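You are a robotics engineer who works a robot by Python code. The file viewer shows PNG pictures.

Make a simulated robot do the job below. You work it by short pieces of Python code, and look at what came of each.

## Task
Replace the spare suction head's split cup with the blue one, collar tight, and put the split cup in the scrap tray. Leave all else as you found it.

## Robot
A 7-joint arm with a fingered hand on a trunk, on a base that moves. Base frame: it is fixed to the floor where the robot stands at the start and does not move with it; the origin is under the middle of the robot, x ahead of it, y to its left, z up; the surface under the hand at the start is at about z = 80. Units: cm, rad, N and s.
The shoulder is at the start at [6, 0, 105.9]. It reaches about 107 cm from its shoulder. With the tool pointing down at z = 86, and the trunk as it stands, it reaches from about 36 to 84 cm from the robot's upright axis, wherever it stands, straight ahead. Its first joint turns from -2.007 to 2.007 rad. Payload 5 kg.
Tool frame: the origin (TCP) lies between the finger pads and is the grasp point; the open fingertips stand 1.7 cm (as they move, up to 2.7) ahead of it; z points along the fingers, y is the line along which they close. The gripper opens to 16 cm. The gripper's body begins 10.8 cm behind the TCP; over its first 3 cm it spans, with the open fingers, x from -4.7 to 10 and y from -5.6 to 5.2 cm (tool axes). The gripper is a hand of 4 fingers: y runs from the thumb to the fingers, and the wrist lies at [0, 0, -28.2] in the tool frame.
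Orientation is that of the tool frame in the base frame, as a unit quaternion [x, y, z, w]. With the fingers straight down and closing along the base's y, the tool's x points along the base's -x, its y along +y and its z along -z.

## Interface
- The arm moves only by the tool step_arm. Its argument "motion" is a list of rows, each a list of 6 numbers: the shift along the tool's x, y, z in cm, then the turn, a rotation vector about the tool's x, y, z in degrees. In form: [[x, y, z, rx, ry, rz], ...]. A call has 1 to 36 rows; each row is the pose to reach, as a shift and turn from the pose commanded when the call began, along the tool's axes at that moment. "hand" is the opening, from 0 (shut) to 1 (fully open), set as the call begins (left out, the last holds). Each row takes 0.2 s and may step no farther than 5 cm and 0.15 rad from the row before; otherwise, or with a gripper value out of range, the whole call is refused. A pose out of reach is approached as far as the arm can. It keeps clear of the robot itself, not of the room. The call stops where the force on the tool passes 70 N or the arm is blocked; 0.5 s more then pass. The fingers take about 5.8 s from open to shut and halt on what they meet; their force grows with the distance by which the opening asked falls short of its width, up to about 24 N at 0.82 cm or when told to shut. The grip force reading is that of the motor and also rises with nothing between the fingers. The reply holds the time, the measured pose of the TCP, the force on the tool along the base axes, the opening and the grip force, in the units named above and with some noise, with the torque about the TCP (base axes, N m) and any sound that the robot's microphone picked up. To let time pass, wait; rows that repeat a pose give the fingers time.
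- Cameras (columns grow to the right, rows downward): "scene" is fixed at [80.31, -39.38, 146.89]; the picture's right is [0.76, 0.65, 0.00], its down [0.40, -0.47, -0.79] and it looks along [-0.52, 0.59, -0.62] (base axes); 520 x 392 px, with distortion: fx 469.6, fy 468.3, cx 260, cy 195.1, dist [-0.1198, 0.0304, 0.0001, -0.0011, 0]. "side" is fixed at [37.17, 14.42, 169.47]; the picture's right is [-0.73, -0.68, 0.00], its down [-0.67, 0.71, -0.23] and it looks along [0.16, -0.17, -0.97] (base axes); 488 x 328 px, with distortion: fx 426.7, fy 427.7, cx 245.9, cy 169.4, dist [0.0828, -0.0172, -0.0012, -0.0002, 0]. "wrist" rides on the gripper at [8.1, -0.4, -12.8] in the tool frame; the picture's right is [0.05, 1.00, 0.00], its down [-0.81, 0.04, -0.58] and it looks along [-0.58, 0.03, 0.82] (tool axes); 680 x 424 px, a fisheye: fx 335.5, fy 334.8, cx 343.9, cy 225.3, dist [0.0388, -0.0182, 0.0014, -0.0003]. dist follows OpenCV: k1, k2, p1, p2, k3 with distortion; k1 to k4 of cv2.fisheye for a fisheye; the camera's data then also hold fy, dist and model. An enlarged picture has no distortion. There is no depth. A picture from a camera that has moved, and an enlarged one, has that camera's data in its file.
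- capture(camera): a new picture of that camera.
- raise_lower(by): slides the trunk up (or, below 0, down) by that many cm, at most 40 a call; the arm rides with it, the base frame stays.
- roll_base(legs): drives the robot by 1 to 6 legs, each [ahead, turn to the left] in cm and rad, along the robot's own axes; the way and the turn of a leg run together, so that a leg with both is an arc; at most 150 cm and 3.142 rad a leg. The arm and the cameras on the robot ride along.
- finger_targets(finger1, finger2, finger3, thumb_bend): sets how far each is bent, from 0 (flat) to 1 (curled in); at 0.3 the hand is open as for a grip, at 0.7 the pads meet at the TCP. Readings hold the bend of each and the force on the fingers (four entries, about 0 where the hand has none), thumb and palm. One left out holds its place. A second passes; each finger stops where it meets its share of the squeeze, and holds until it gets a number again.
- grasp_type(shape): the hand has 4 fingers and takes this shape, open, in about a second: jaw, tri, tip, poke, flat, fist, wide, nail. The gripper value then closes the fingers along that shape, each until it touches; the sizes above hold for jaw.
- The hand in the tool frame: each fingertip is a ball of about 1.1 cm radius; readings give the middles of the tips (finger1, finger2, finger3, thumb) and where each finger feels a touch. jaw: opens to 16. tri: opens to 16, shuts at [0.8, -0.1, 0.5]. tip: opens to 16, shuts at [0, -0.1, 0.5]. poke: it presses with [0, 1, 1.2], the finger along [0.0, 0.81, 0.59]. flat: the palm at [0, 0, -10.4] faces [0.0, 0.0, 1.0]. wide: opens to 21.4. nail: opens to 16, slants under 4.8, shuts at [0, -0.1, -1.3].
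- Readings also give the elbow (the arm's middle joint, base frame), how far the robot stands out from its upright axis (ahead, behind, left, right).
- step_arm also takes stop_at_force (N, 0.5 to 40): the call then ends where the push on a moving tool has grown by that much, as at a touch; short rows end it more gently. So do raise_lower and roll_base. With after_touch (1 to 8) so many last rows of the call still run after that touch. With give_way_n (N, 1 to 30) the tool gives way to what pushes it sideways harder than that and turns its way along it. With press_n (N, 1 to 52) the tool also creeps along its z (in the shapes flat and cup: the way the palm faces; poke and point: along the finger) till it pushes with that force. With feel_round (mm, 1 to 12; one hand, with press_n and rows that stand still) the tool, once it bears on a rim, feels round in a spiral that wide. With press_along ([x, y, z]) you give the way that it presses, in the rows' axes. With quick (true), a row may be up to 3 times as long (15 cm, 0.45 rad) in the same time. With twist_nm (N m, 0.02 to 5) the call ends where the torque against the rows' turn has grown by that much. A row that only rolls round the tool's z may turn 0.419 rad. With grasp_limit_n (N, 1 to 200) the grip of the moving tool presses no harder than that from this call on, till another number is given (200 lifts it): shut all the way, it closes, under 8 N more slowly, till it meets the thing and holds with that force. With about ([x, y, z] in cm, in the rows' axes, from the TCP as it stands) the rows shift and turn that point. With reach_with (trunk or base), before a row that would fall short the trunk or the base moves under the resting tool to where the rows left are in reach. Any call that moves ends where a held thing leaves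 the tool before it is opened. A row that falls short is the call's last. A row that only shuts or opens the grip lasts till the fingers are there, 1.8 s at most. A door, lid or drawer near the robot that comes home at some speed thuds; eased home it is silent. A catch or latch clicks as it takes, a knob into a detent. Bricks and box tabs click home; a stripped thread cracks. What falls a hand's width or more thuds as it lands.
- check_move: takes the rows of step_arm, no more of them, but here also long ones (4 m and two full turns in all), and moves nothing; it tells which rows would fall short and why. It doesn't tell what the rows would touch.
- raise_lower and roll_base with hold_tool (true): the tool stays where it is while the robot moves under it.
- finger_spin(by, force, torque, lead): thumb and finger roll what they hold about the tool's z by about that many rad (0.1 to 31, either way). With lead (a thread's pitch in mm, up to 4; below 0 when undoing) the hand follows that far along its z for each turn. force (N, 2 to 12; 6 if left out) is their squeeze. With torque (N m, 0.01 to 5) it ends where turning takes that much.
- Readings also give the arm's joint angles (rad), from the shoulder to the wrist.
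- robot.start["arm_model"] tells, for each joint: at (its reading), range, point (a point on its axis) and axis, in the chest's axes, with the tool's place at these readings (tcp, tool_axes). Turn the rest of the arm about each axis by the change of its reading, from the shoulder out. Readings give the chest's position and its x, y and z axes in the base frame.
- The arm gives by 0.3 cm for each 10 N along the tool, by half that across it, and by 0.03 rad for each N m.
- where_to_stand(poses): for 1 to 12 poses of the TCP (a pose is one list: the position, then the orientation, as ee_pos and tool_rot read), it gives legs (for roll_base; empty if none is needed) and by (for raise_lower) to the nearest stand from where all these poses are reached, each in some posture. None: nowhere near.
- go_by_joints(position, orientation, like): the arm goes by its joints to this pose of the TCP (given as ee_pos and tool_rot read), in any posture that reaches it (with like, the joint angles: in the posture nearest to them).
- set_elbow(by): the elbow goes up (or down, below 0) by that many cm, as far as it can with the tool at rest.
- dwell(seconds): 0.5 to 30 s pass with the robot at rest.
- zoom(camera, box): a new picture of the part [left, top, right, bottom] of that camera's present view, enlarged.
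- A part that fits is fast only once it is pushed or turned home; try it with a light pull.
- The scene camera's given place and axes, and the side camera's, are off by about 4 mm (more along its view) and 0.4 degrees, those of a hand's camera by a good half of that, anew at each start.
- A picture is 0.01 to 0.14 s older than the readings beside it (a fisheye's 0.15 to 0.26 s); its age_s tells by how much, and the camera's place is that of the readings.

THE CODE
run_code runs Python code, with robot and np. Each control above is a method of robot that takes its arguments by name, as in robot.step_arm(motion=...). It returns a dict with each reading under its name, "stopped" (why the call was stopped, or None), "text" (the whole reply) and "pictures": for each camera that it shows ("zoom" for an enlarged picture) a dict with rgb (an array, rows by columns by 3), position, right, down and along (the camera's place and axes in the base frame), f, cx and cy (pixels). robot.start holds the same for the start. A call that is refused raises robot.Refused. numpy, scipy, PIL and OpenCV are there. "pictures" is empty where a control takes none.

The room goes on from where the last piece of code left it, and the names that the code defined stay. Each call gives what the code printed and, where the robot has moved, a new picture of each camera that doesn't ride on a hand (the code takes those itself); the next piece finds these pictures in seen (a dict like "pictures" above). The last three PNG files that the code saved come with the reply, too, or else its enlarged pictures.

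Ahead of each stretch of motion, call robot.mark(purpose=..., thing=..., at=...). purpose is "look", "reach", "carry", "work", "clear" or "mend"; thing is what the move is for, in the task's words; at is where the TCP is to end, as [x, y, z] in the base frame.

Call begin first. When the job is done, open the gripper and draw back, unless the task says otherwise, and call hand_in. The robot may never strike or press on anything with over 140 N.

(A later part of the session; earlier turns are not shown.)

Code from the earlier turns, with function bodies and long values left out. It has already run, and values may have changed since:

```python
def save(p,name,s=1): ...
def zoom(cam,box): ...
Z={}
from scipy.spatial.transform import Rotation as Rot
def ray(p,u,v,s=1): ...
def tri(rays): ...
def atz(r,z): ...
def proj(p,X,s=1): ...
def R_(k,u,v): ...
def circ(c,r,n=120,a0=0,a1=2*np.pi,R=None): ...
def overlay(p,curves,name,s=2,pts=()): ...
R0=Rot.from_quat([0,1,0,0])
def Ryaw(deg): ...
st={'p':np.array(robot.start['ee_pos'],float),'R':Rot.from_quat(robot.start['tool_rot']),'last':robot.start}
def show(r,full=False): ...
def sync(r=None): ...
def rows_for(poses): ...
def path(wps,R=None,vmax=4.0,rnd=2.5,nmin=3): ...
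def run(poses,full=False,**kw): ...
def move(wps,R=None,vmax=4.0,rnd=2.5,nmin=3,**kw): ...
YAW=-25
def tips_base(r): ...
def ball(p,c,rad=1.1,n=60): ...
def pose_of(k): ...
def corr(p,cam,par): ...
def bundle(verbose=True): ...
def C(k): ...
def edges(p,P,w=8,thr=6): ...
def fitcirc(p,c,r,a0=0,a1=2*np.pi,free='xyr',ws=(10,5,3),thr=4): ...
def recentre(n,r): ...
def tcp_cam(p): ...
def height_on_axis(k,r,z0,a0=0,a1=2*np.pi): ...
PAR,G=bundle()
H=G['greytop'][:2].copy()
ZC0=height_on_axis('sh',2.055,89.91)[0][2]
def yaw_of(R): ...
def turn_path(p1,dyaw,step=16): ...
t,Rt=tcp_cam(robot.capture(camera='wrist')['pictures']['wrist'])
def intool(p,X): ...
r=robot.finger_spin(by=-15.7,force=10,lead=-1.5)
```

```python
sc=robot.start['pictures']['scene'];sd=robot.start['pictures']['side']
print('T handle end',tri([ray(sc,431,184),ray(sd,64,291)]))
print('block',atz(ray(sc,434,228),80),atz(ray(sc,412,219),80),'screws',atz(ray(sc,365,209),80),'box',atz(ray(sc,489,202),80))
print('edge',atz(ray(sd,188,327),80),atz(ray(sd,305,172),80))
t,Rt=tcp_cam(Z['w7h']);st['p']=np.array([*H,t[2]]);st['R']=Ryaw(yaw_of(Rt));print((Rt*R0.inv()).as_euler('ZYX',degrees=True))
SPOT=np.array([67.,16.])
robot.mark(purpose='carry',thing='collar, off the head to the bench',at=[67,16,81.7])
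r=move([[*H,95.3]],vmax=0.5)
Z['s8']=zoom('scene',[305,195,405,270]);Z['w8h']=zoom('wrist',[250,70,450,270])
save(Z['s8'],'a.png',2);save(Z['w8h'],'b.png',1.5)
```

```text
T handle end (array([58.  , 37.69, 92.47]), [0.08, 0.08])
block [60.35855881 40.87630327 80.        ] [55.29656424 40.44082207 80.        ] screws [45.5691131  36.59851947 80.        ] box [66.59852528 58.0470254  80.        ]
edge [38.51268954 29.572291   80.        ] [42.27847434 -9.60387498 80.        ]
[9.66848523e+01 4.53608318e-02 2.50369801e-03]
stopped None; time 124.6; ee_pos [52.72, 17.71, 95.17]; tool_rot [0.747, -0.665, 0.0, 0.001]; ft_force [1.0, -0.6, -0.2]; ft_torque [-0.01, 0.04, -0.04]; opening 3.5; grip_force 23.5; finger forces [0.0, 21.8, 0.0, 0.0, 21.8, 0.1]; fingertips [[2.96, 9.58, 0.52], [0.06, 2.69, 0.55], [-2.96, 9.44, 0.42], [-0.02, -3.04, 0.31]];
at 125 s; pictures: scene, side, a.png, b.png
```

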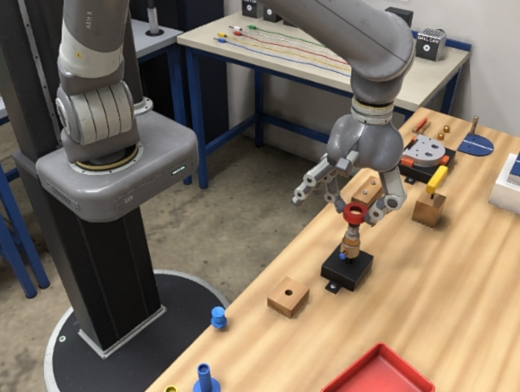

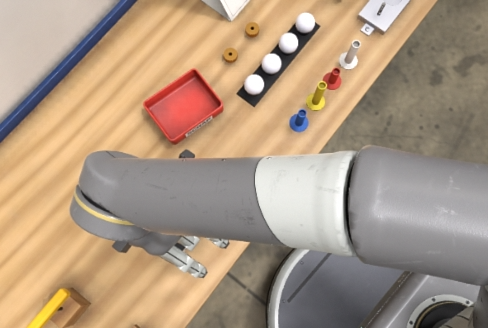

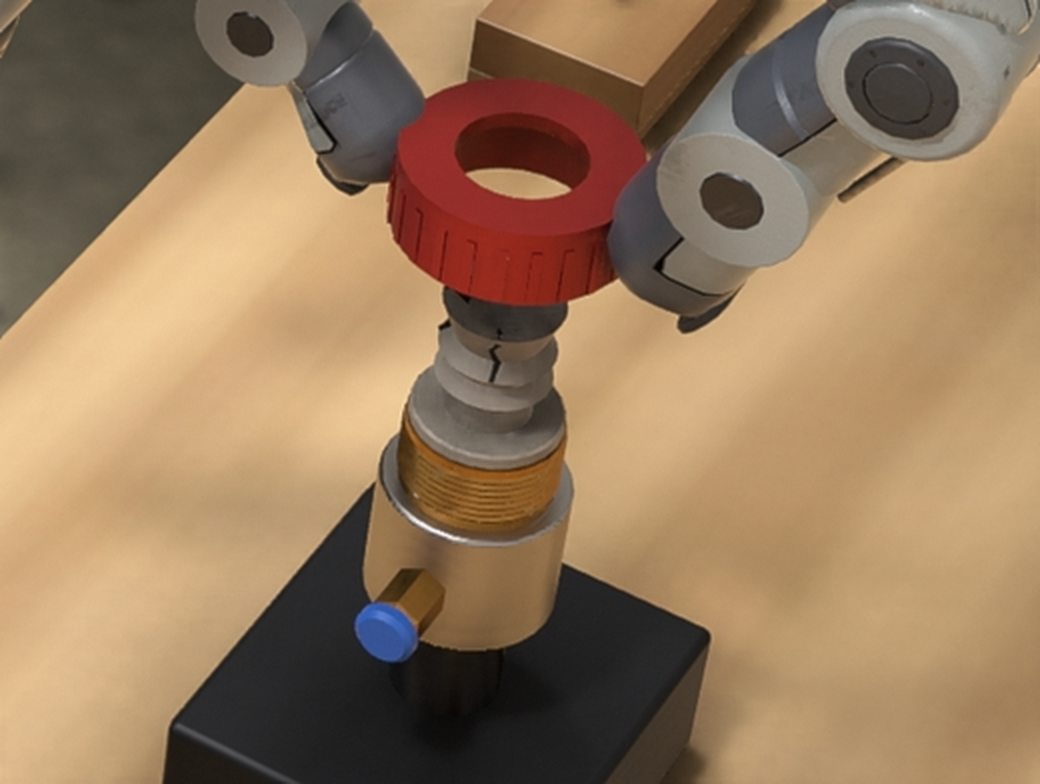

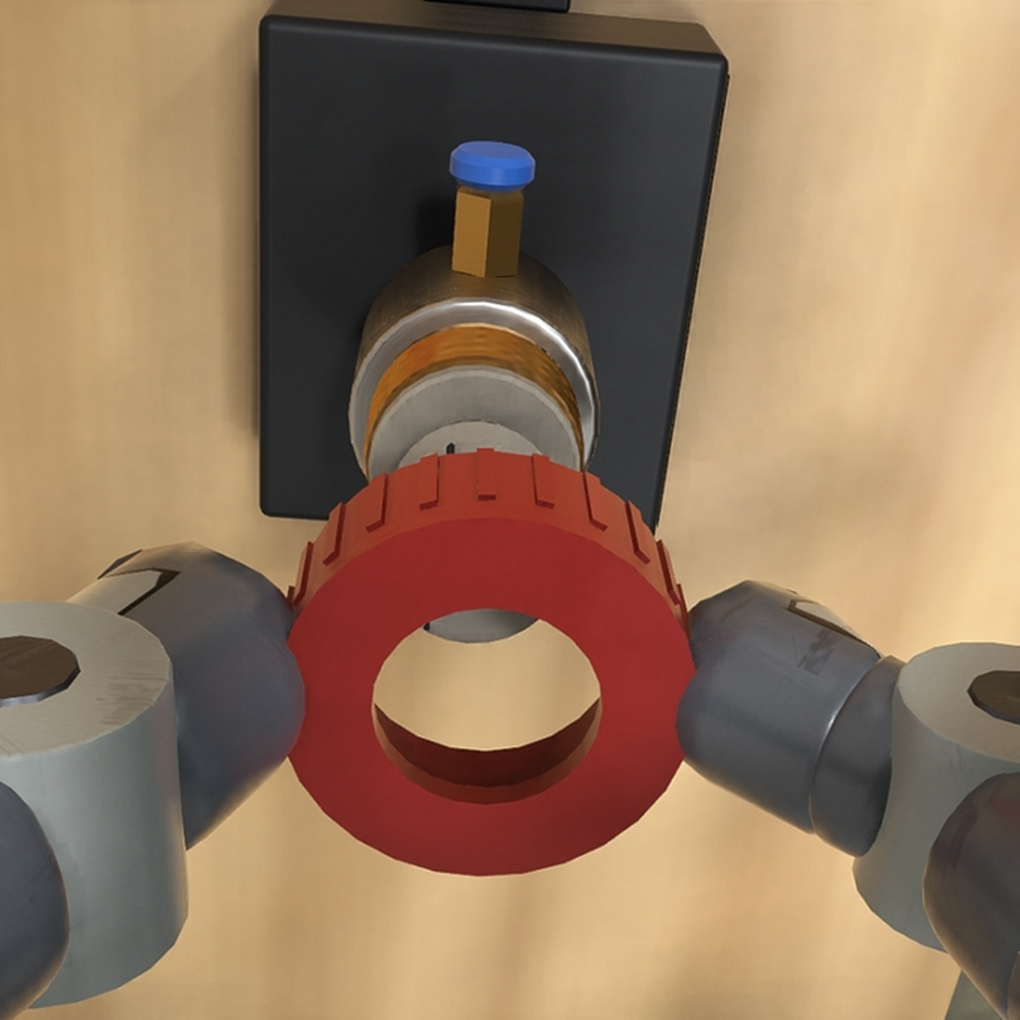

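```python
def ss(s): s=np.clip(s,0,1);return 3*s*s-2*s**3
y0=yaw_of(st['R']);p0=st['p'].copy();poses=[]
for i in range(1,26):
    u=0.3*min(i/20,1)+0.7*ss(i/20);v=ss((i-13)/12)
    poses.append((np.array([*(p0[:2]+(SPOT-p0[:2])*u),p0[2]+(82.4-p0[2])*v]),Ryaw(y0+(YAW-y0)*u)))
body=np.array([[x,y,z] for x in(-3,3) for y,z in((9.6,.5),(8,-3),(6,-7))]+[[8.1,-.4,-12],[10,0,-11],[0,-5,-3],[0,0,1]])
def clear(poses):
    return min(np.linalg.norm(np.c_[(Q:=p+R.apply(body))[:,:2]-H,np.maximum(Q[:,2]-92.05,0)],axis=1).min() for p,R in poses)
print(clear(poses),clear(poses[13:]))
assert clear(poses[13:])>4
r=run(poses)
if not r['stopped']:
    r=run([(np.array([*SPOT,z]),Ryaw(YAW)) for z in np.arange(82.25,81.2,-0.12)],stop_at_force=3,full=True)
Z['w9h']=zoom('wrist',[250,70,450,270]);print(tcp_cam(Z['w9h'])[0])
uv=proj(sc,[*SPOT,82])[0];print(uv)
Z['s9']=zoom('scene',[int(uv[0]-50),int(uv[1]-45),int(uv[0]+40),int(uv[1]+25)])
save(Z['s9'],'a.png',2);save(Z['w9h'],'b.png',1.5)
```

```text
2.2682610496661497 5.79947568051956
stopped None; time 129.8; ee_pos [66.98, 16.01, 82.43]; tool_rot [0.216, 0.976, 0.0, 0.0]; ft_force [-0.4, 0.0, 1.0]; ft_torque [-0.03, 0.02, -0.02]; opening 3.5; grip_force 24.1; finger forces [0.1, 21.8, 0.0, 0.0, 21.7, 0.0]; fingertips [[2.96, 9.58, 0.52], [0.06, 2.69, 0.55], [-2.96, 9.44, 0.42], [-0.02, -3.04, 0.31]]; 
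time: 131.8
ee_pos: [67.01, 15.94, 81.87]
tool_rot: [0.216, 0.976, 0.001, 0.0]
ft_force: [0.1, -0.4, 0.4]
ft_torque: [0.01, -0.03, -0.01]
opening: 3.51
grip_force: 24.0
shape: tip
bend: [0.25, 0.62, 0.26, 0.61]
finger forces: [0.1, 23.1, 0.0, 0.0, 22.3, 0.1]
fingertips: [[2.96, 9.58, 0.52], [0.06, 2.69, 0.55], [-2.96, 9.44, 0.42], [-0.02, -3.04, 0.31]]
touch: [-, [-0.1, 1.97, 0.66], -, [0.13, -2.03, 0.36]]
joint angles: [-0.091, 0.778, 0.243, 1.471, -0.499, 1.072, -1.031]
elbow: [35.65, 3.41, 131.09]
joints allow a turn about the tool's z of: [5.585, -2.269]
trunk travel left (down, up): [-66.9, 32.1]
robot x, y, heading: [0.12, -0.02, -0.002]
stands out: [75.3, 30.2, 34.5, 34.5]
chest position: [0.02, -0.0, 105.93]
chest axes: [[1.0, 0.0, 0.0], [0.0, 1.0, -0.0001], [0.0, 0.0001, 1.0]]
stopped in row 8: the force on the tool changed by as much as was asked; the commanded pose now lies on the row's line, as far along as the tool got
[66.96811901 15.91455893 81.84478417]
[414.11580943 311.678424  ]
at 132 s; pictures: scene, side, a.png, b.png
```

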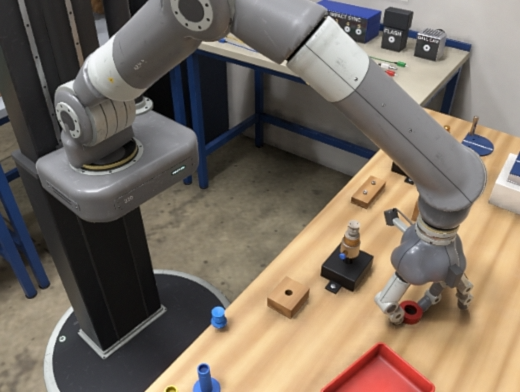

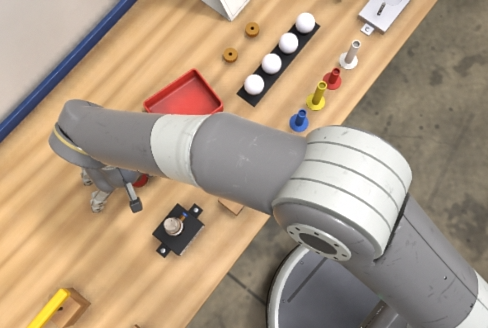

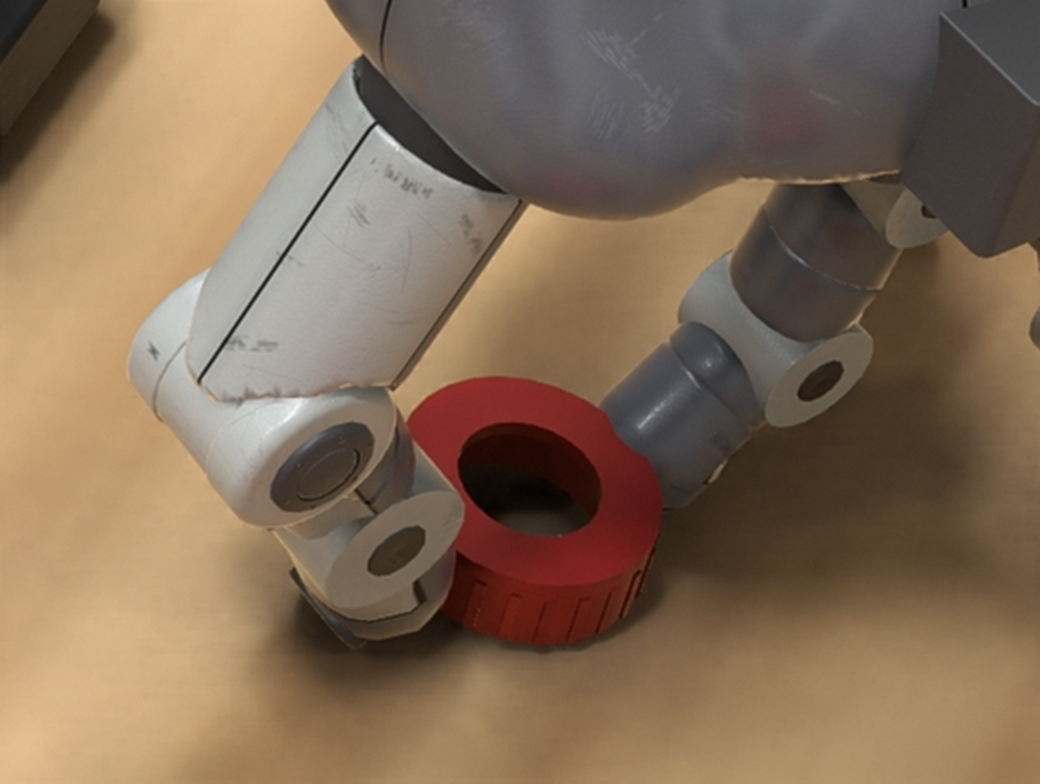

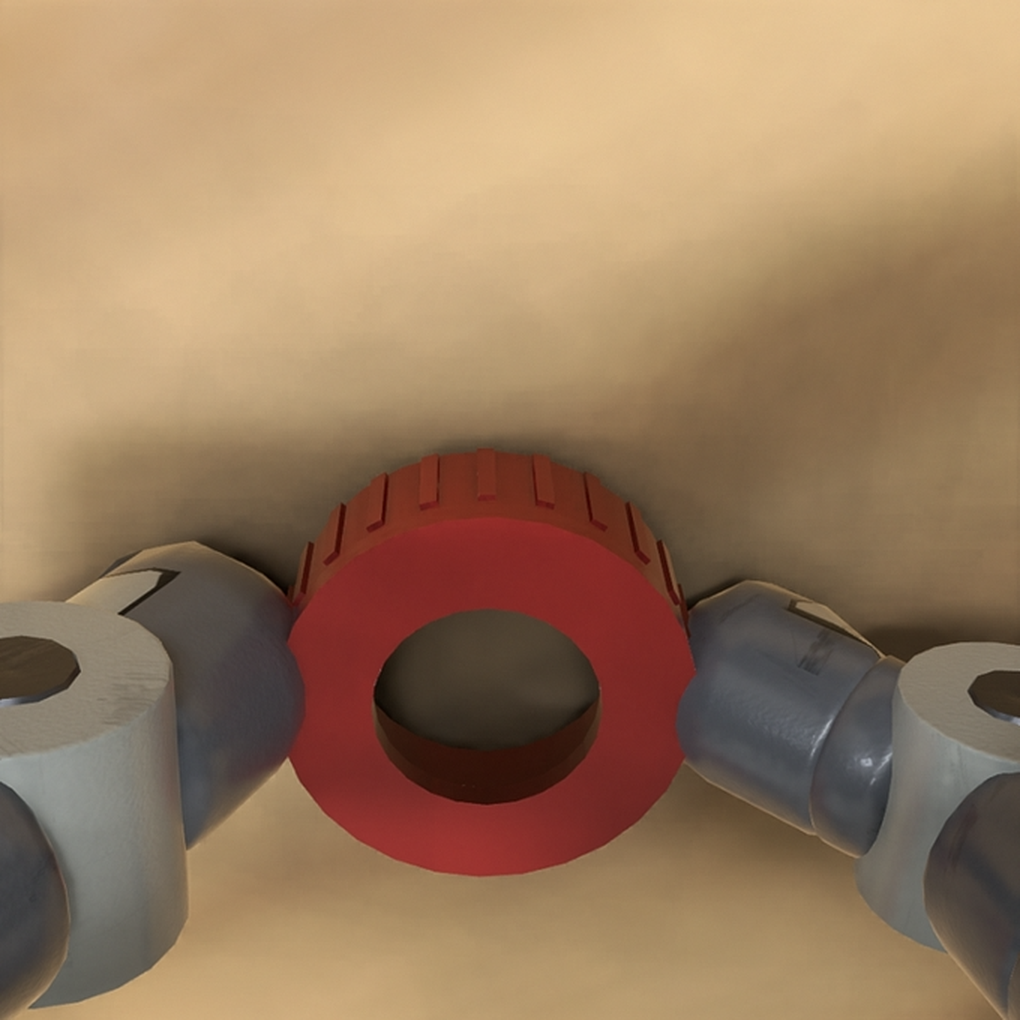

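```python
st['p']=np.array([*SPOT,81.85]);st['R']=Ryaw(YAW)
def still(n): return [(st['p'].copy(),st['R'])]*n
robot.mark(purpose='clear',thing='collar',at=[67,16,85.5])
r=run(still(2)+path([[*SPOT,85.5]],vmax=2),hand=0.32)
Z['w10']=zoom('wrist',[250,70,450,270])
assert not r['stopped']
robot.mark(purpose='reach',thing='split cup',at=[*map(float,H),91.2])
ps=path([[*SPOT,96.5],[*H,96.5],[*H,91.2]],vmax=3,rnd=4)
print(clear(ps))
r=run(ps+[ps[-1]]*2,hand=0.25)
Z['w11']=zoom('wrist',[250,70,450,270]);Z['s11']=zoom('scene',[310,212,396,277])
def cup_in_tool(k,ztop,guess=None,r=1.067):
    p=C(k);t,Rt=tcp_cam(Z[k])
    c0=np.array([*(t[:2] if guess is None else guess),ztop])
    c,_,e,n=fitcirc(p,c0,r,free='xy',ws=(16,10,5))
    c,_,e,n=fitcirc(p,c,r,free='xyz',ws=(5,3))
    print('cup',c,'err',e,n,'in tool',intool(Z[k],c),'tcp',t.round(2),(Rt*R0.inv()).as_euler('ZYX',degrees=True).round(2))
    return c,intool(Z[k],c)
c,ct=cup_in_tool('w11',92.0)
overlay(C('w11'),[circ(c,1.067,50)],'a.png',1.5);save(Z['s11'],'b.png',2)
```

```text
stopped None; time 134.1; ee_pos [66.93, 15.78, 85.5]; tool_rot [0.216, 0.976, 0.001, 0.0]; ft_force [-0.1, 0.0, -0.3]; ft_torque [-0.04, 0.0, -0.04]; opening 5.07; grip_force 0.0; finger forces [0.0, 0.0, 0.1, 0.1, 0.1, 0.0]; fingertips [[2.96, 12.18, -1.11], [0.0, 3.58, 0.63], [-3.07, 12.47, -1.51], [-0.05, -3.82, 0.42]]; 
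0.0
stopped None; time 137.5; ee_pos [52.77, 17.81, 91.22]; tool_rot [0.215, 0.977, -0.002, -0.002]; ft_force [1.0, 0.2, -0.8]; ft_torque [0.03, 0.01, -0.01]; opening 3.96; grip_force 0.1; finger forces [0.0, 0.0, 0.0, 0.1, 0.0, 0.1]; fingertips [[3.0, 12.51, -1.52], [0.02, 2.99, 0.59], [-3.07, 12.47, -1.51], [0.0, -3.15, 0.34]]; 
cup [52.945 17.801 91.907] err 0.0022 114 in tool [-0.182  0.082 -0.85 ] tcp [52.74 17.8  91.06] [-24.87   0.08  -0.17]
at 138 s; pictures: scene, side, a.png, b.png
```

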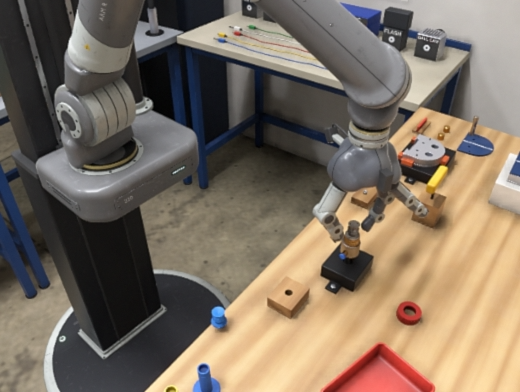

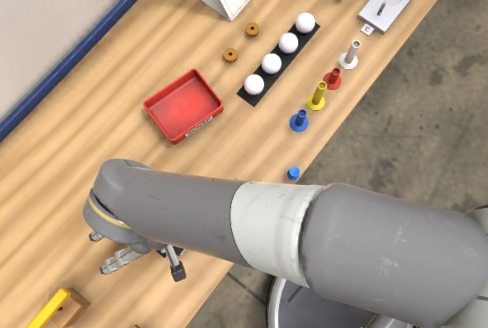

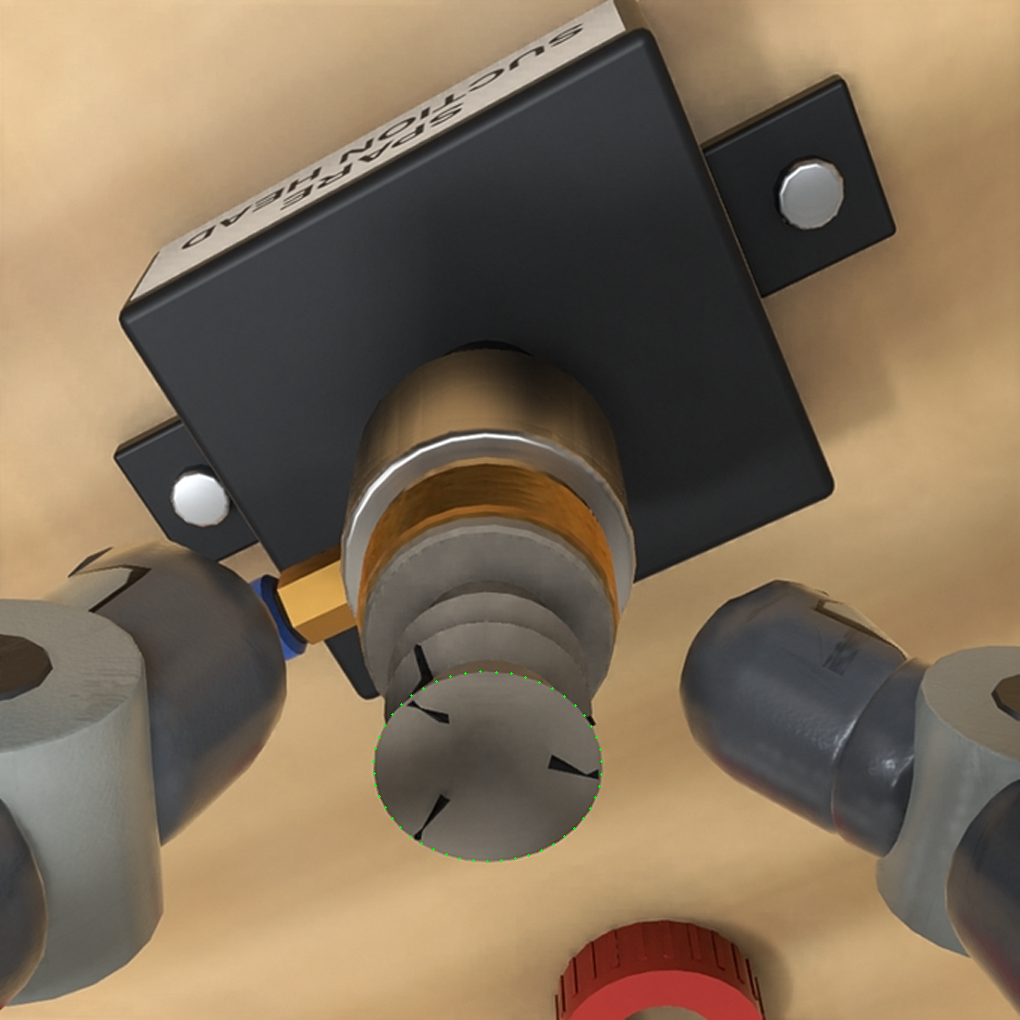

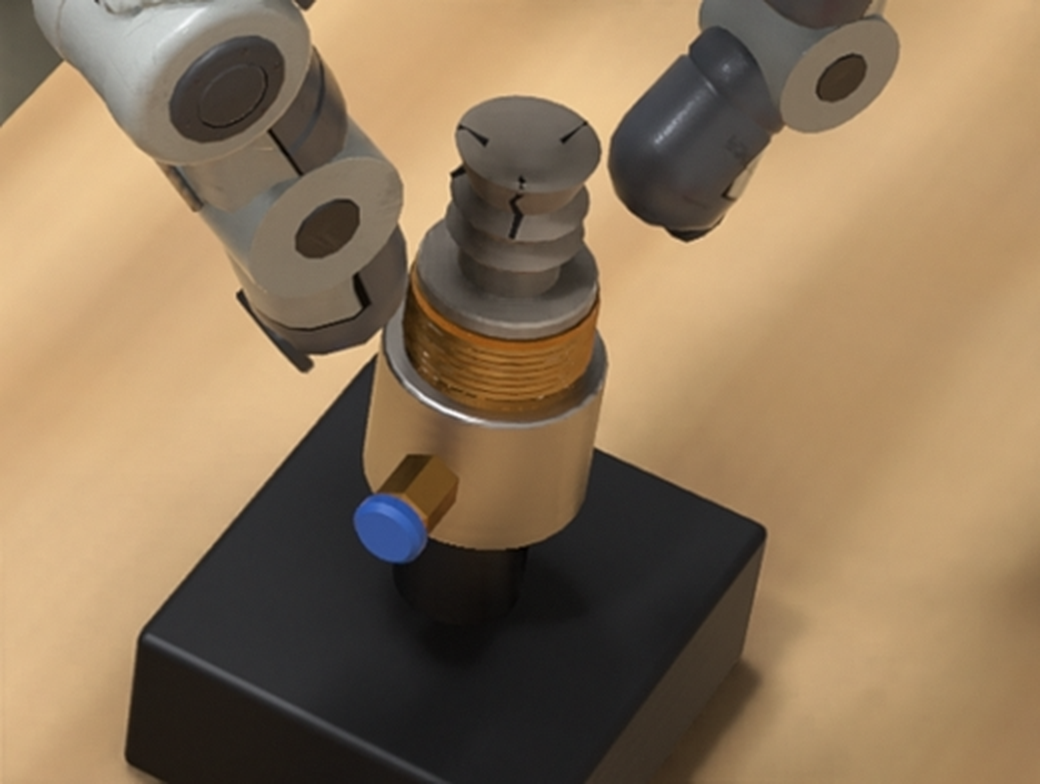

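```python
a=zoom('wrist',[300,135,395,230]);b=zoom('scene',[330,220,374,253])
save(a,'a.png',1.5);save(b,'b.png',2)
for k,zz in [('w7h',91.07),('w8h',95.1),('w9h',81.7)]:
    t,Rt=tcp_cam(Z[k]);c=t+Rt.apply([-0.08,0.08,0.15])
    c,_,e,n=fitcirc(C(k),c,2.055,free='xyz',ws=(6,4,2));print(k,intool(Z[k],c),e,n,fitcirc(C(k),c,1.12,ws=(4,2)))
```

```text
w7h [-0.099  0.022  0.119] 0.0041 99 (array([52.69 , 17.903, 91.105]), 1.11, 0.0066, 55)
w8h [-0.104  0.066  0.085] 0.0048 98 (array([52.691, 18.067, 95.092]), 1.126, 0.003, 118)
w9h [-0.095  0.068  0.07 ] 0.0042 94 (array([67.086, 15.938, 81.775]), 1.123, 0.0037, 113)
at 138 s; pictures: a.png, b.png
```

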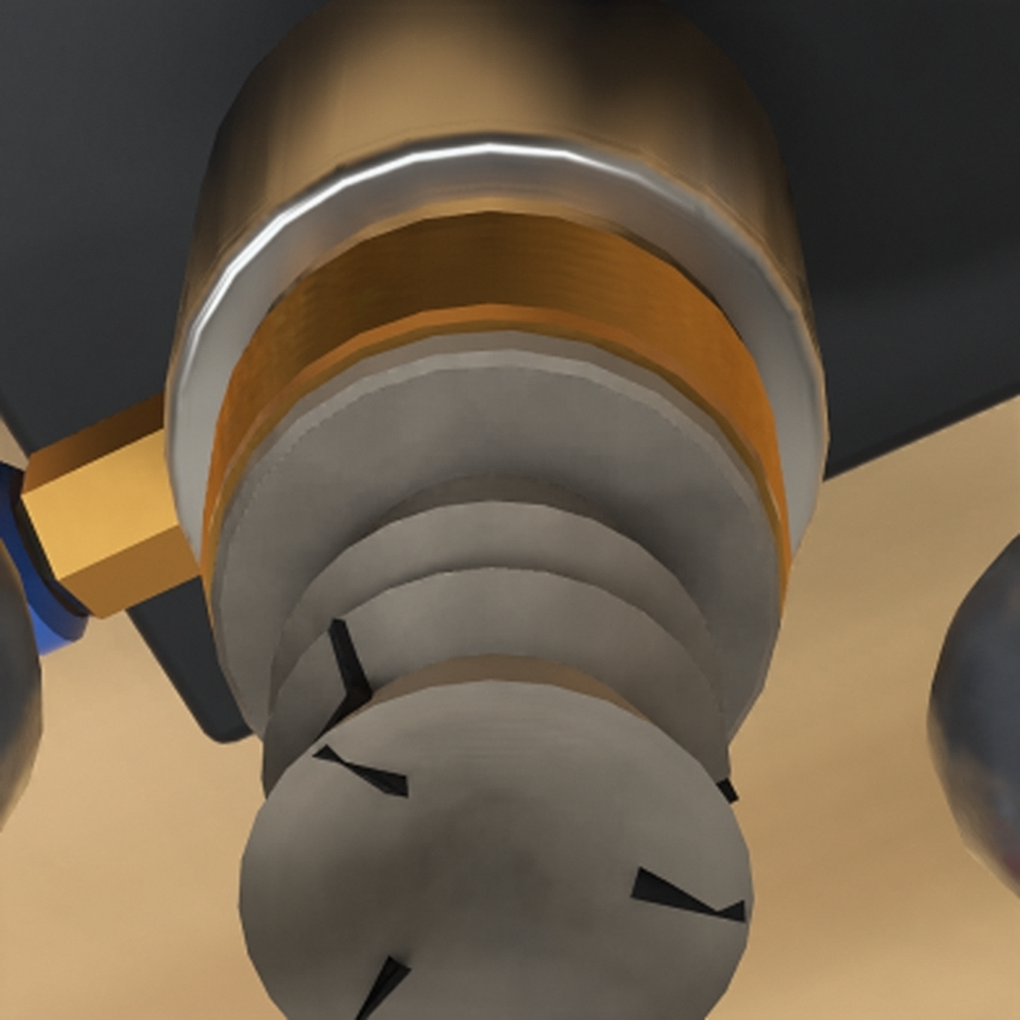

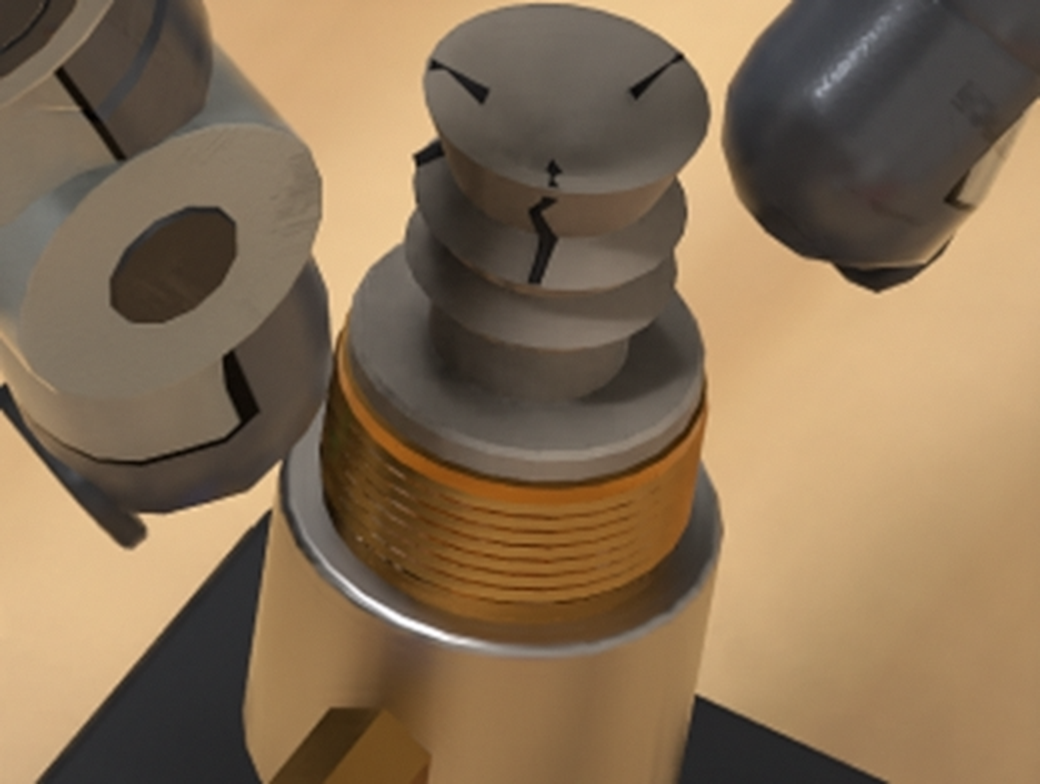

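```python
CEN=np.array([-0.07,0.06])
d=st['R'].apply([ct[0]-CEN[0],ct[1]-CEN[1],0]);pg=st['p']+d;print(pg)
r=run([(pg,st['R'])]*8,hand=0.0,grasp_limit_n=14,full=True)
Z['w12']=zoom('wrist',[250,70,450,270]);c,ct=cup_in_tool('w12',91.95)
PG=pg.copy();TRAY=np.array([71.2,-2.1])
if r['grip_force']>8 and r['opening']>1.0:
    robot.mark(purpose='carry',thing='split cup, to the scrap tray',at=[71.2,-2.1,83.5])
    r=move([[*pg[:2],95.0]],vmax=0.5,stop_at_force=20)
Z['w13']=zoom('wrist',[250,70,450,270]);Z['s13']=zoom('scene',[310,200,396,265])
save(Z['w12'],'a.png',1.5);save(Z['w13'],'b.png',1.5);save(Z['s13'],'c.png',2)
```

```text
[52.92467023 17.83961124 91.2       ]
time: 139.6
ee_pos: [52.9, 17.86, 91.17]
tool_rot: [0.215, 0.977, -0.001, -0.001]
ft_force: [0.7, 2.2, -1.0]
mean force: [0.31, 0.79, 0.01]
ft_torque: [0.06, -0.04, -0.03]
opening: 1.63
grip_force: 13.9
shape: tip
bend: [0.16, 0.67, 0.15, 0.65]
finger forces: [0.0, 13.4, 0.0, 0.1, 11.5, 0.0]
fingertips: [[2.99, 10.73, -0.17], [0.01, 1.69, 0.66], [-2.98, 10.65, -0.16], [-0.02, -2.13, 0.3]]
touch: [-, [0.03, 1.01, 0.73], -, [-0.01, -1.09, 0.33]]
joint angles: [-0.112, 0.367, 0.297, 1.894, -0.417, 1.054, -0.948]
elbow: [23.04, 3.14, 140.55]
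joints allow a turn about the tool's z of: [5.934, -2.443]
trunk travel left (down, up): [-66.9, 32.1]
robot x, y, heading: [0.12, -0.02, -0.002]
stands out: [61.8, 30.2, 34.5, 34.5]
chest position: [0.04, 0.02, 105.93]
chest axes: [[1.0, 0.0001, -0.0002], [-0.0001, 1.0, -0.0003], [0.0002, 0.0003, 1.0]]
cup [52.799 17.813 92.052] err 0.0022 118 in tool [ 0.008 -0.002 -0.983] tcp [52.8  17.81 91.07] [-24.89   0.07  -0.16]
stopped None; time 142.4; ee_pos [53.02, 17.77, 95.03]; tool_rot [0.215, 0.977, -0.002, -0.002]; ft_force [0.2, 0.0, 0.2]; ft_torque [-0.01, -0.02, 0.0]; opening 1.63; grip_force 14.6; finger forces [0.0, 12.9, 0.0, 0.0, 12.7, 0.0]; fingertips [[2.95, 9.91, 0.27], [0.01, 1.69, 0.66], [-3.02, 10.42, 0.1], [-0.02, -2.13, 0.3]];
at 142 s; pictures: scene, side, a.png, b.png, c.png
```

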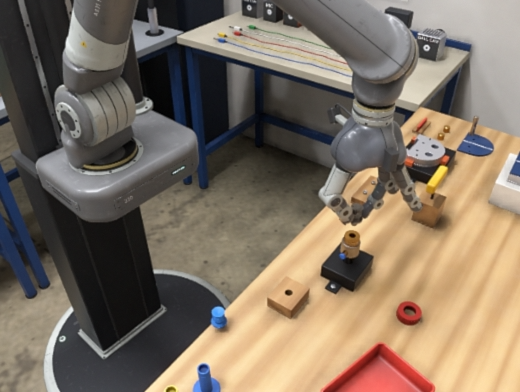

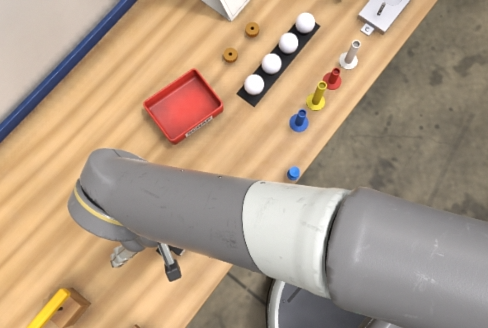

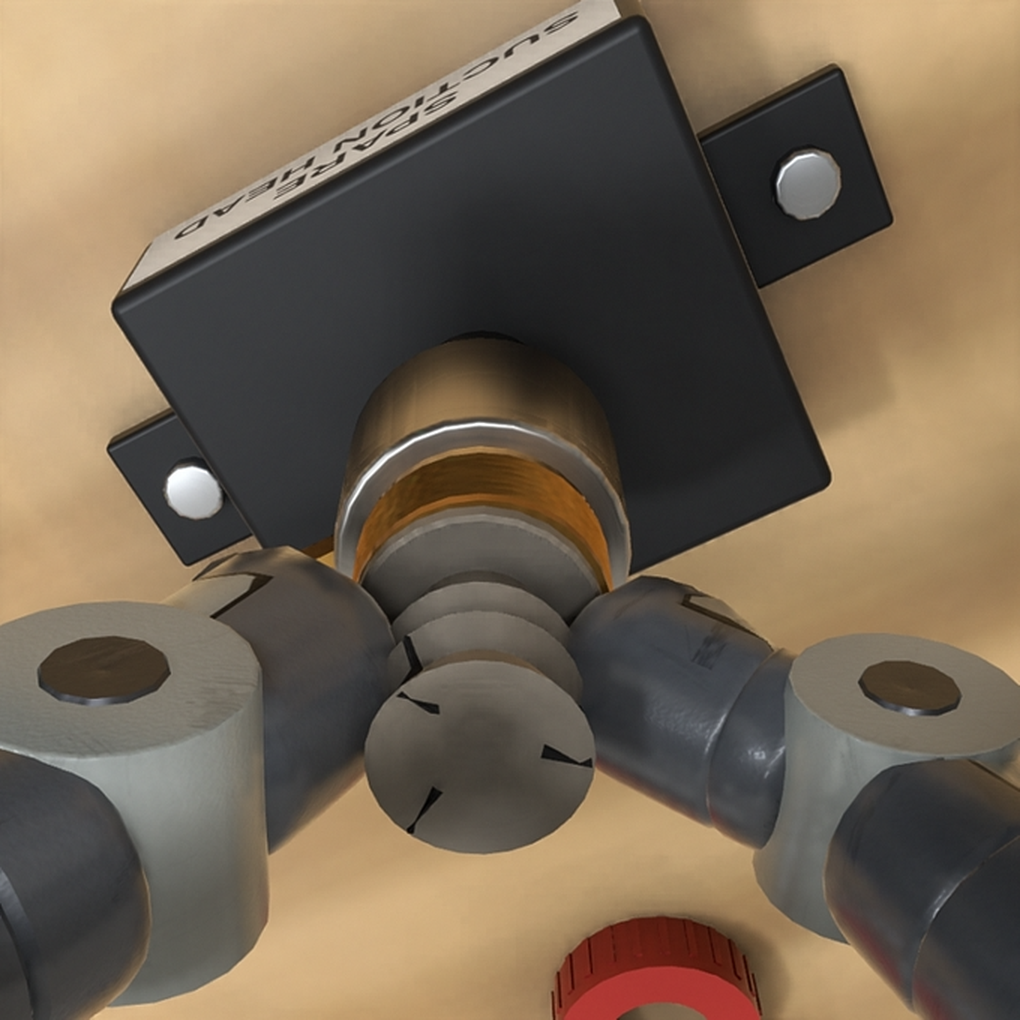

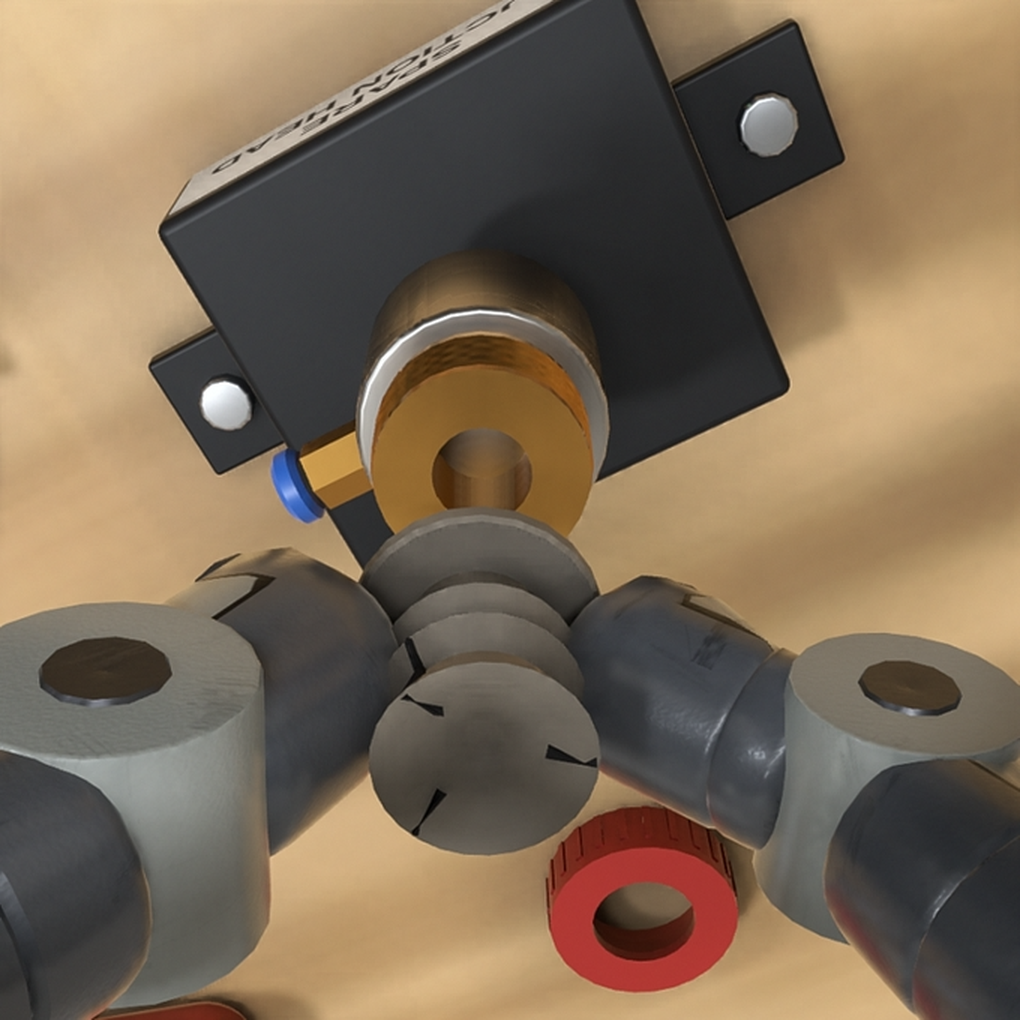

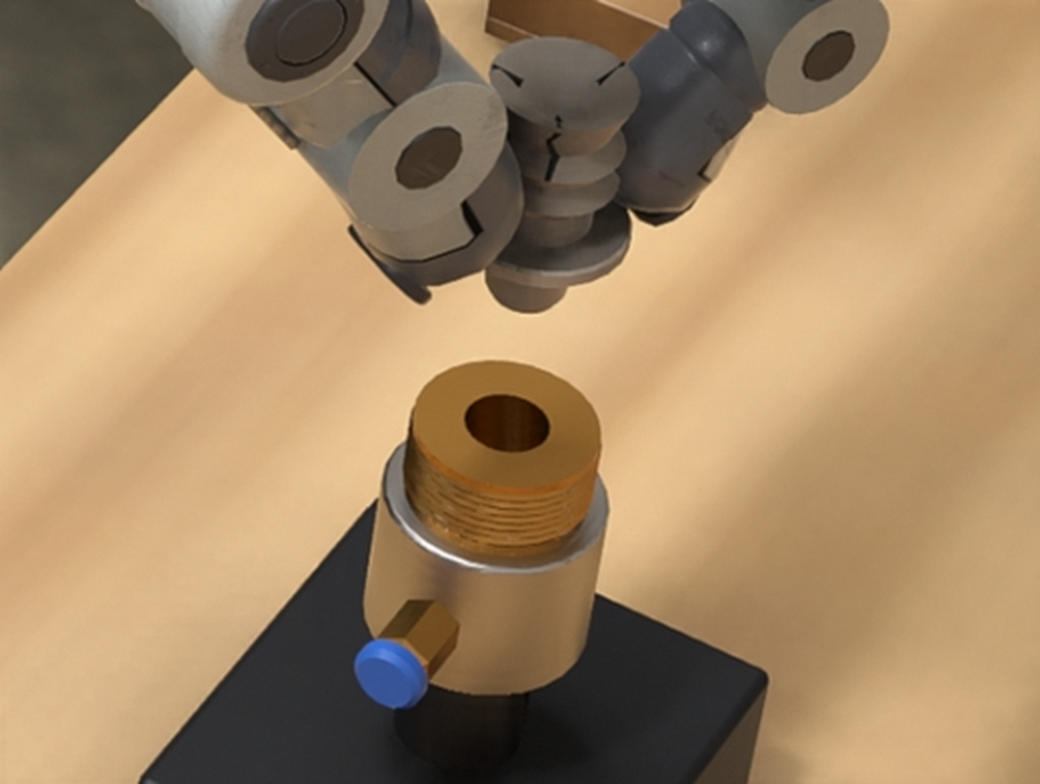

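```python
c,ct=cup_in_tool('w13',95.85)
print('face',height_on_axis('s13',1.4,89.4),fitcirc(C('s13'),[*H,89.4],1.4,ws=(4,2)),fitcirc(C('s13'),[*H,89.4],0.62,ws=(4,2)))
print('w',fitcirc(C('w13'),atz(ray(C('w13'),482,476,1.5),89.4),0.62,ws=(4,2)))
print('tray',tri([ray(C('dt'),762,305,2),ray(C('wt'),262,312,1.5)]),tri([ray(C('dt'),552,53,2),ray(C('wt'),50,763,1.5)]))
for uv in [(553,40),(776,303),(388,592),(170,308)]: print(atz(ray(C('dt'),*uv,2),83))
t,Rt=tcp_cam(Z['w13']);p=C('w13')
for uv in [(910,685),(104,668)]:
    o,dv=ray(p,*uv,1.5);o=Rt.inv().apply(o-t);dv=Rt.inv().apply(dv);print(o+dv*(1.2-o[0])/dv[0])
```

```text
cup [52.91  17.811 95.932] err 0.0078 120 in tool [-0.007  0.04  -0.982] tcp [52.88 17.77 94.95] [-24.86   0.06  -0.2 ]
face (array([52.809, 17.865, 89.296]), 0.0237, 105) (array([52.859, 17.782, 89.4  ]), 1.378, 0.0014, 106) (array([52.861, 17.782, 89.4  ]), 0.626, 0.0002, 120)
w (array([52.889, 17.769, 89.4  ]), 0.634, 0.0017, 105)
tray (array([64.72, -7.4 , 83.46]), [0.09, 0.09]) (array([74.78, -8.93, 83.49]), [0.06, 0.06])
[75.21645715 -9.34584407 83.        ]
[64.70974909 -7.87889338 83.        ]
[66.66488211  5.87102937 83.        ]
[77.34096266  4.17254193 83.        ]
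[ 1.2         3.67445485 -1.29288247]
[ 1.2        -3.21260129 -1.61609968]
at 142 s; pictures: none, as the robot has not moved
```

```python
TRAY=np.array([71.0,-0.6])
robot.mark(purpose='carry',thing='split cup, to the scrap tray',at=[71.0,-0.6,83.2])
r=move([[*TRAY,95.0],[*TRAY,83.9]],vmax=3.2,rnd=7)
if not r['stopped']:
    r=run([(np.array([*TRAY,z]),Ryaw(YAW)) for z in np.arange(83.75,82.6,-0.12)],stop_at_force=2.5,full=True)
Z['w14']=zoom('wrist',[150,30,600,330]);print(tcp_cam(Z['w14'])[0])
save(Z['w14'],'a.png',1.5)
```

```text
stopped None; time 146.0; ee_pos [71.04, -0.64, 83.83]; tool_rot [0.217, 0.976, -0.001, 0.001]; ft_force [-0.4, -0.5, -0.3]; ft_torque [-0.01, -0.01, -0.02]; opening 1.63; grip_force 14.0; finger forces [0.0, 12.8, 0.0, 0.0, 12.7, 0.0]; fingertips [[2.95, 9.91, 0.27], [0.01, 1.69, 0.66], [-3.02, 10.42, 0.1], [-0.02, -2.13, 0.3]]; 
time: 148.1
ee_pos: [71.08, -0.66, 83.25]
tool_rot: [0.217, 0.976, -0.001, 0.001]
ft_force: [-0.2, 0.4, 1.7]
ft_torque: [0.0, 0.01, 0.01]
opening: 1.68
grip_force: 14.3
shape: tip
bend: [0.23, 0.67, 0.18, 0.65]
finger forces: [0.0, 13.2, 0.0, 0.0, 13.0, 0.0]
fingertips: [[2.95, 9.91, 0.27], [0.01, 1.69, 0.66], [-3.02, 10.42, 0.1], [0.01, -1.92, 0.3]]
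touch: [-, [-0.02, 1.04, 0.61], -, [-0.01, -1.05, 0.31]]
joint angles: [0.133, 0.799, 0.19, 1.379, -0.478, 1.145, -1.353]
elbow: [36.23, -3.0, 130.38]
joints allow a turn about the tool's z of: [5.934, -1.92]
trunk travel left (down, up): [-66.9, 32.1]
robot x, y, heading: [0.12, -0.02, -0.002]
stands out: [79.8, 30.2, 34.5, 34.5]
chest position: [0.02, -0.01, 105.93]
chest axes: [[1.0, 0.0, 0.0], [0.0, 1.0, -0.0001], [0.0, 0.0001, 1.0]]
stopped in row 8: the force on the tool changed by as much as was asked; the commanded pose now lies on the row's line, as far along as the tool got
[70.87347737 -0.6753564  83.17288109]
at 148 s; pictures: scene, side, a.png
```

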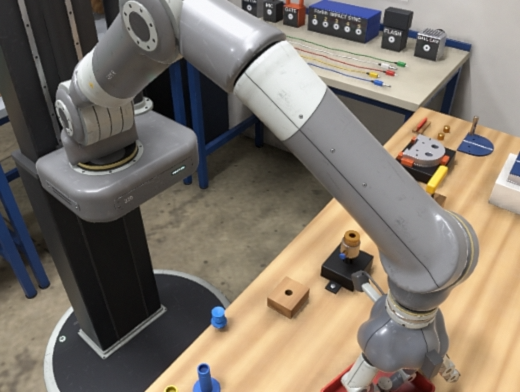

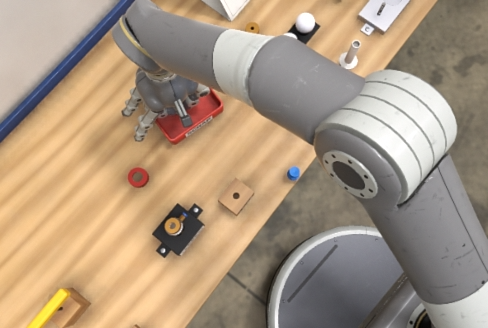

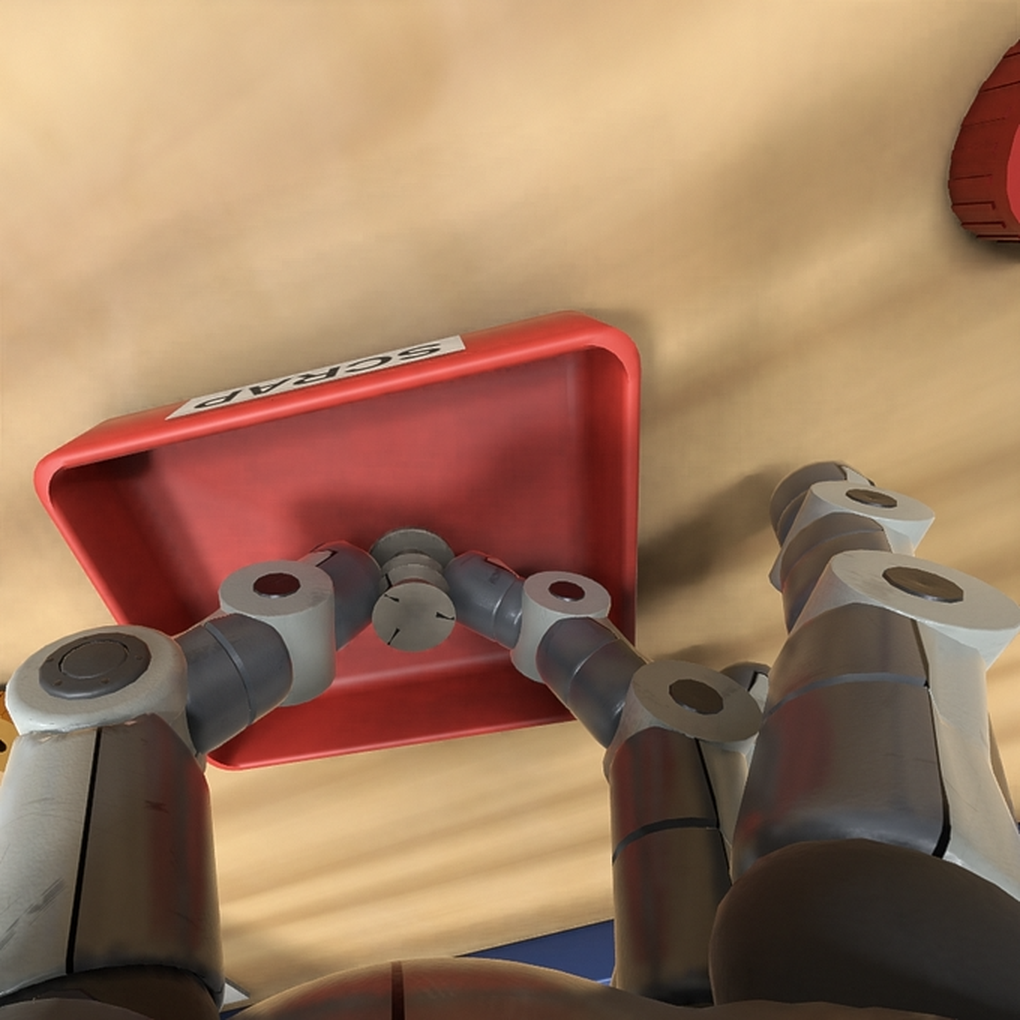

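```python
st['p']=np.array([*TRAY,83.25]);st['R']=Ryaw(YAW)
robot.mark(purpose='clear',thing='split cup',at=[71.0,-0.6,87.5])
r=run(still(2)+path([[*TRAY,87.5]],vmax=2),hand=0.19)
assert not r['stopped']
B=G['bluetop'][:2].copy()
robot.mark(purpose='reach',thing='blue cup',at=[*map(float,B),83.05])
ps=path([[66,-1.7,91.5],[*B,91.5],[*B,83.05]],vmax=3.2,rnd=4)
n=len(ps);ps=[(p,Ryaw(YAW+(-70-YAW)*ss((i+1)/(n-5)))) for i,(p,_) in enumerate(ps)]
print(n,clear(ps))
r=run(ps+[ps[-1]]*2,hand=0.26)
Z['w15']=zoom('wrist',[250,70,450,270]);Z['s15']=zoom('scene',[178,286,264,351])
c,ct=cup_in_tool('w15',83.85)
overlay(C('w15'),[circ(c,1.067,50)],'a.png',1.5);save(Z['s15'],'b.png',2)
save(robot.capture(camera='wrist')['pictures']['wrist'],'c.png',1.5)
```

```text
stopped None; time 150.6; ee_pos [71.04, -0.7, 87.44]; tool_rot [0.217, 0.976, -0.001, 0.001]; ft_force [-0.1, -1.0, 0.9]; ft_torque [-0.01, -0.04, -0.02]; opening 2.88; grip_force 0.2; finger forces [0.0, 0.0, 0.1, 0.1, 0.0, 0.0]; fingertips [[3.02, 12.32, -1.56], [-0.02, 2.63, 0.71], [-2.98, 12.31, -1.33], [-0.05, -2.8, 0.41]]; 
18 16.8788900990475
stopped None; time 154.7; ee_pos [43.35, -6.85, 83.03]; tool_rot [0.573, 0.819, 0.002, -0.001]; ft_force [-0.5, -0.1, -0.6]; ft_torque [-0.01, 0.03, 0.02]; opening 3.94; grip_force 0.0; finger forces [0.0, 0.0, 0.0, 0.0, 0.0, 0.1]; fingertips [[3.02, 12.32, -1.56], [0.11, 3.07, 0.73], [-2.98, 12.31, -1.33], [0.06, -3.28, 0.36]]; 
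cup [43.517 -6.942 83.741] err 0.001 118 in tool [-0.008  0.108 -0.871] tcp [43.41 -6.97 82.87] [-69.92   0.22   0.08]
at 155 s; pictures: scene, side, a.png, b.png, c.png
```

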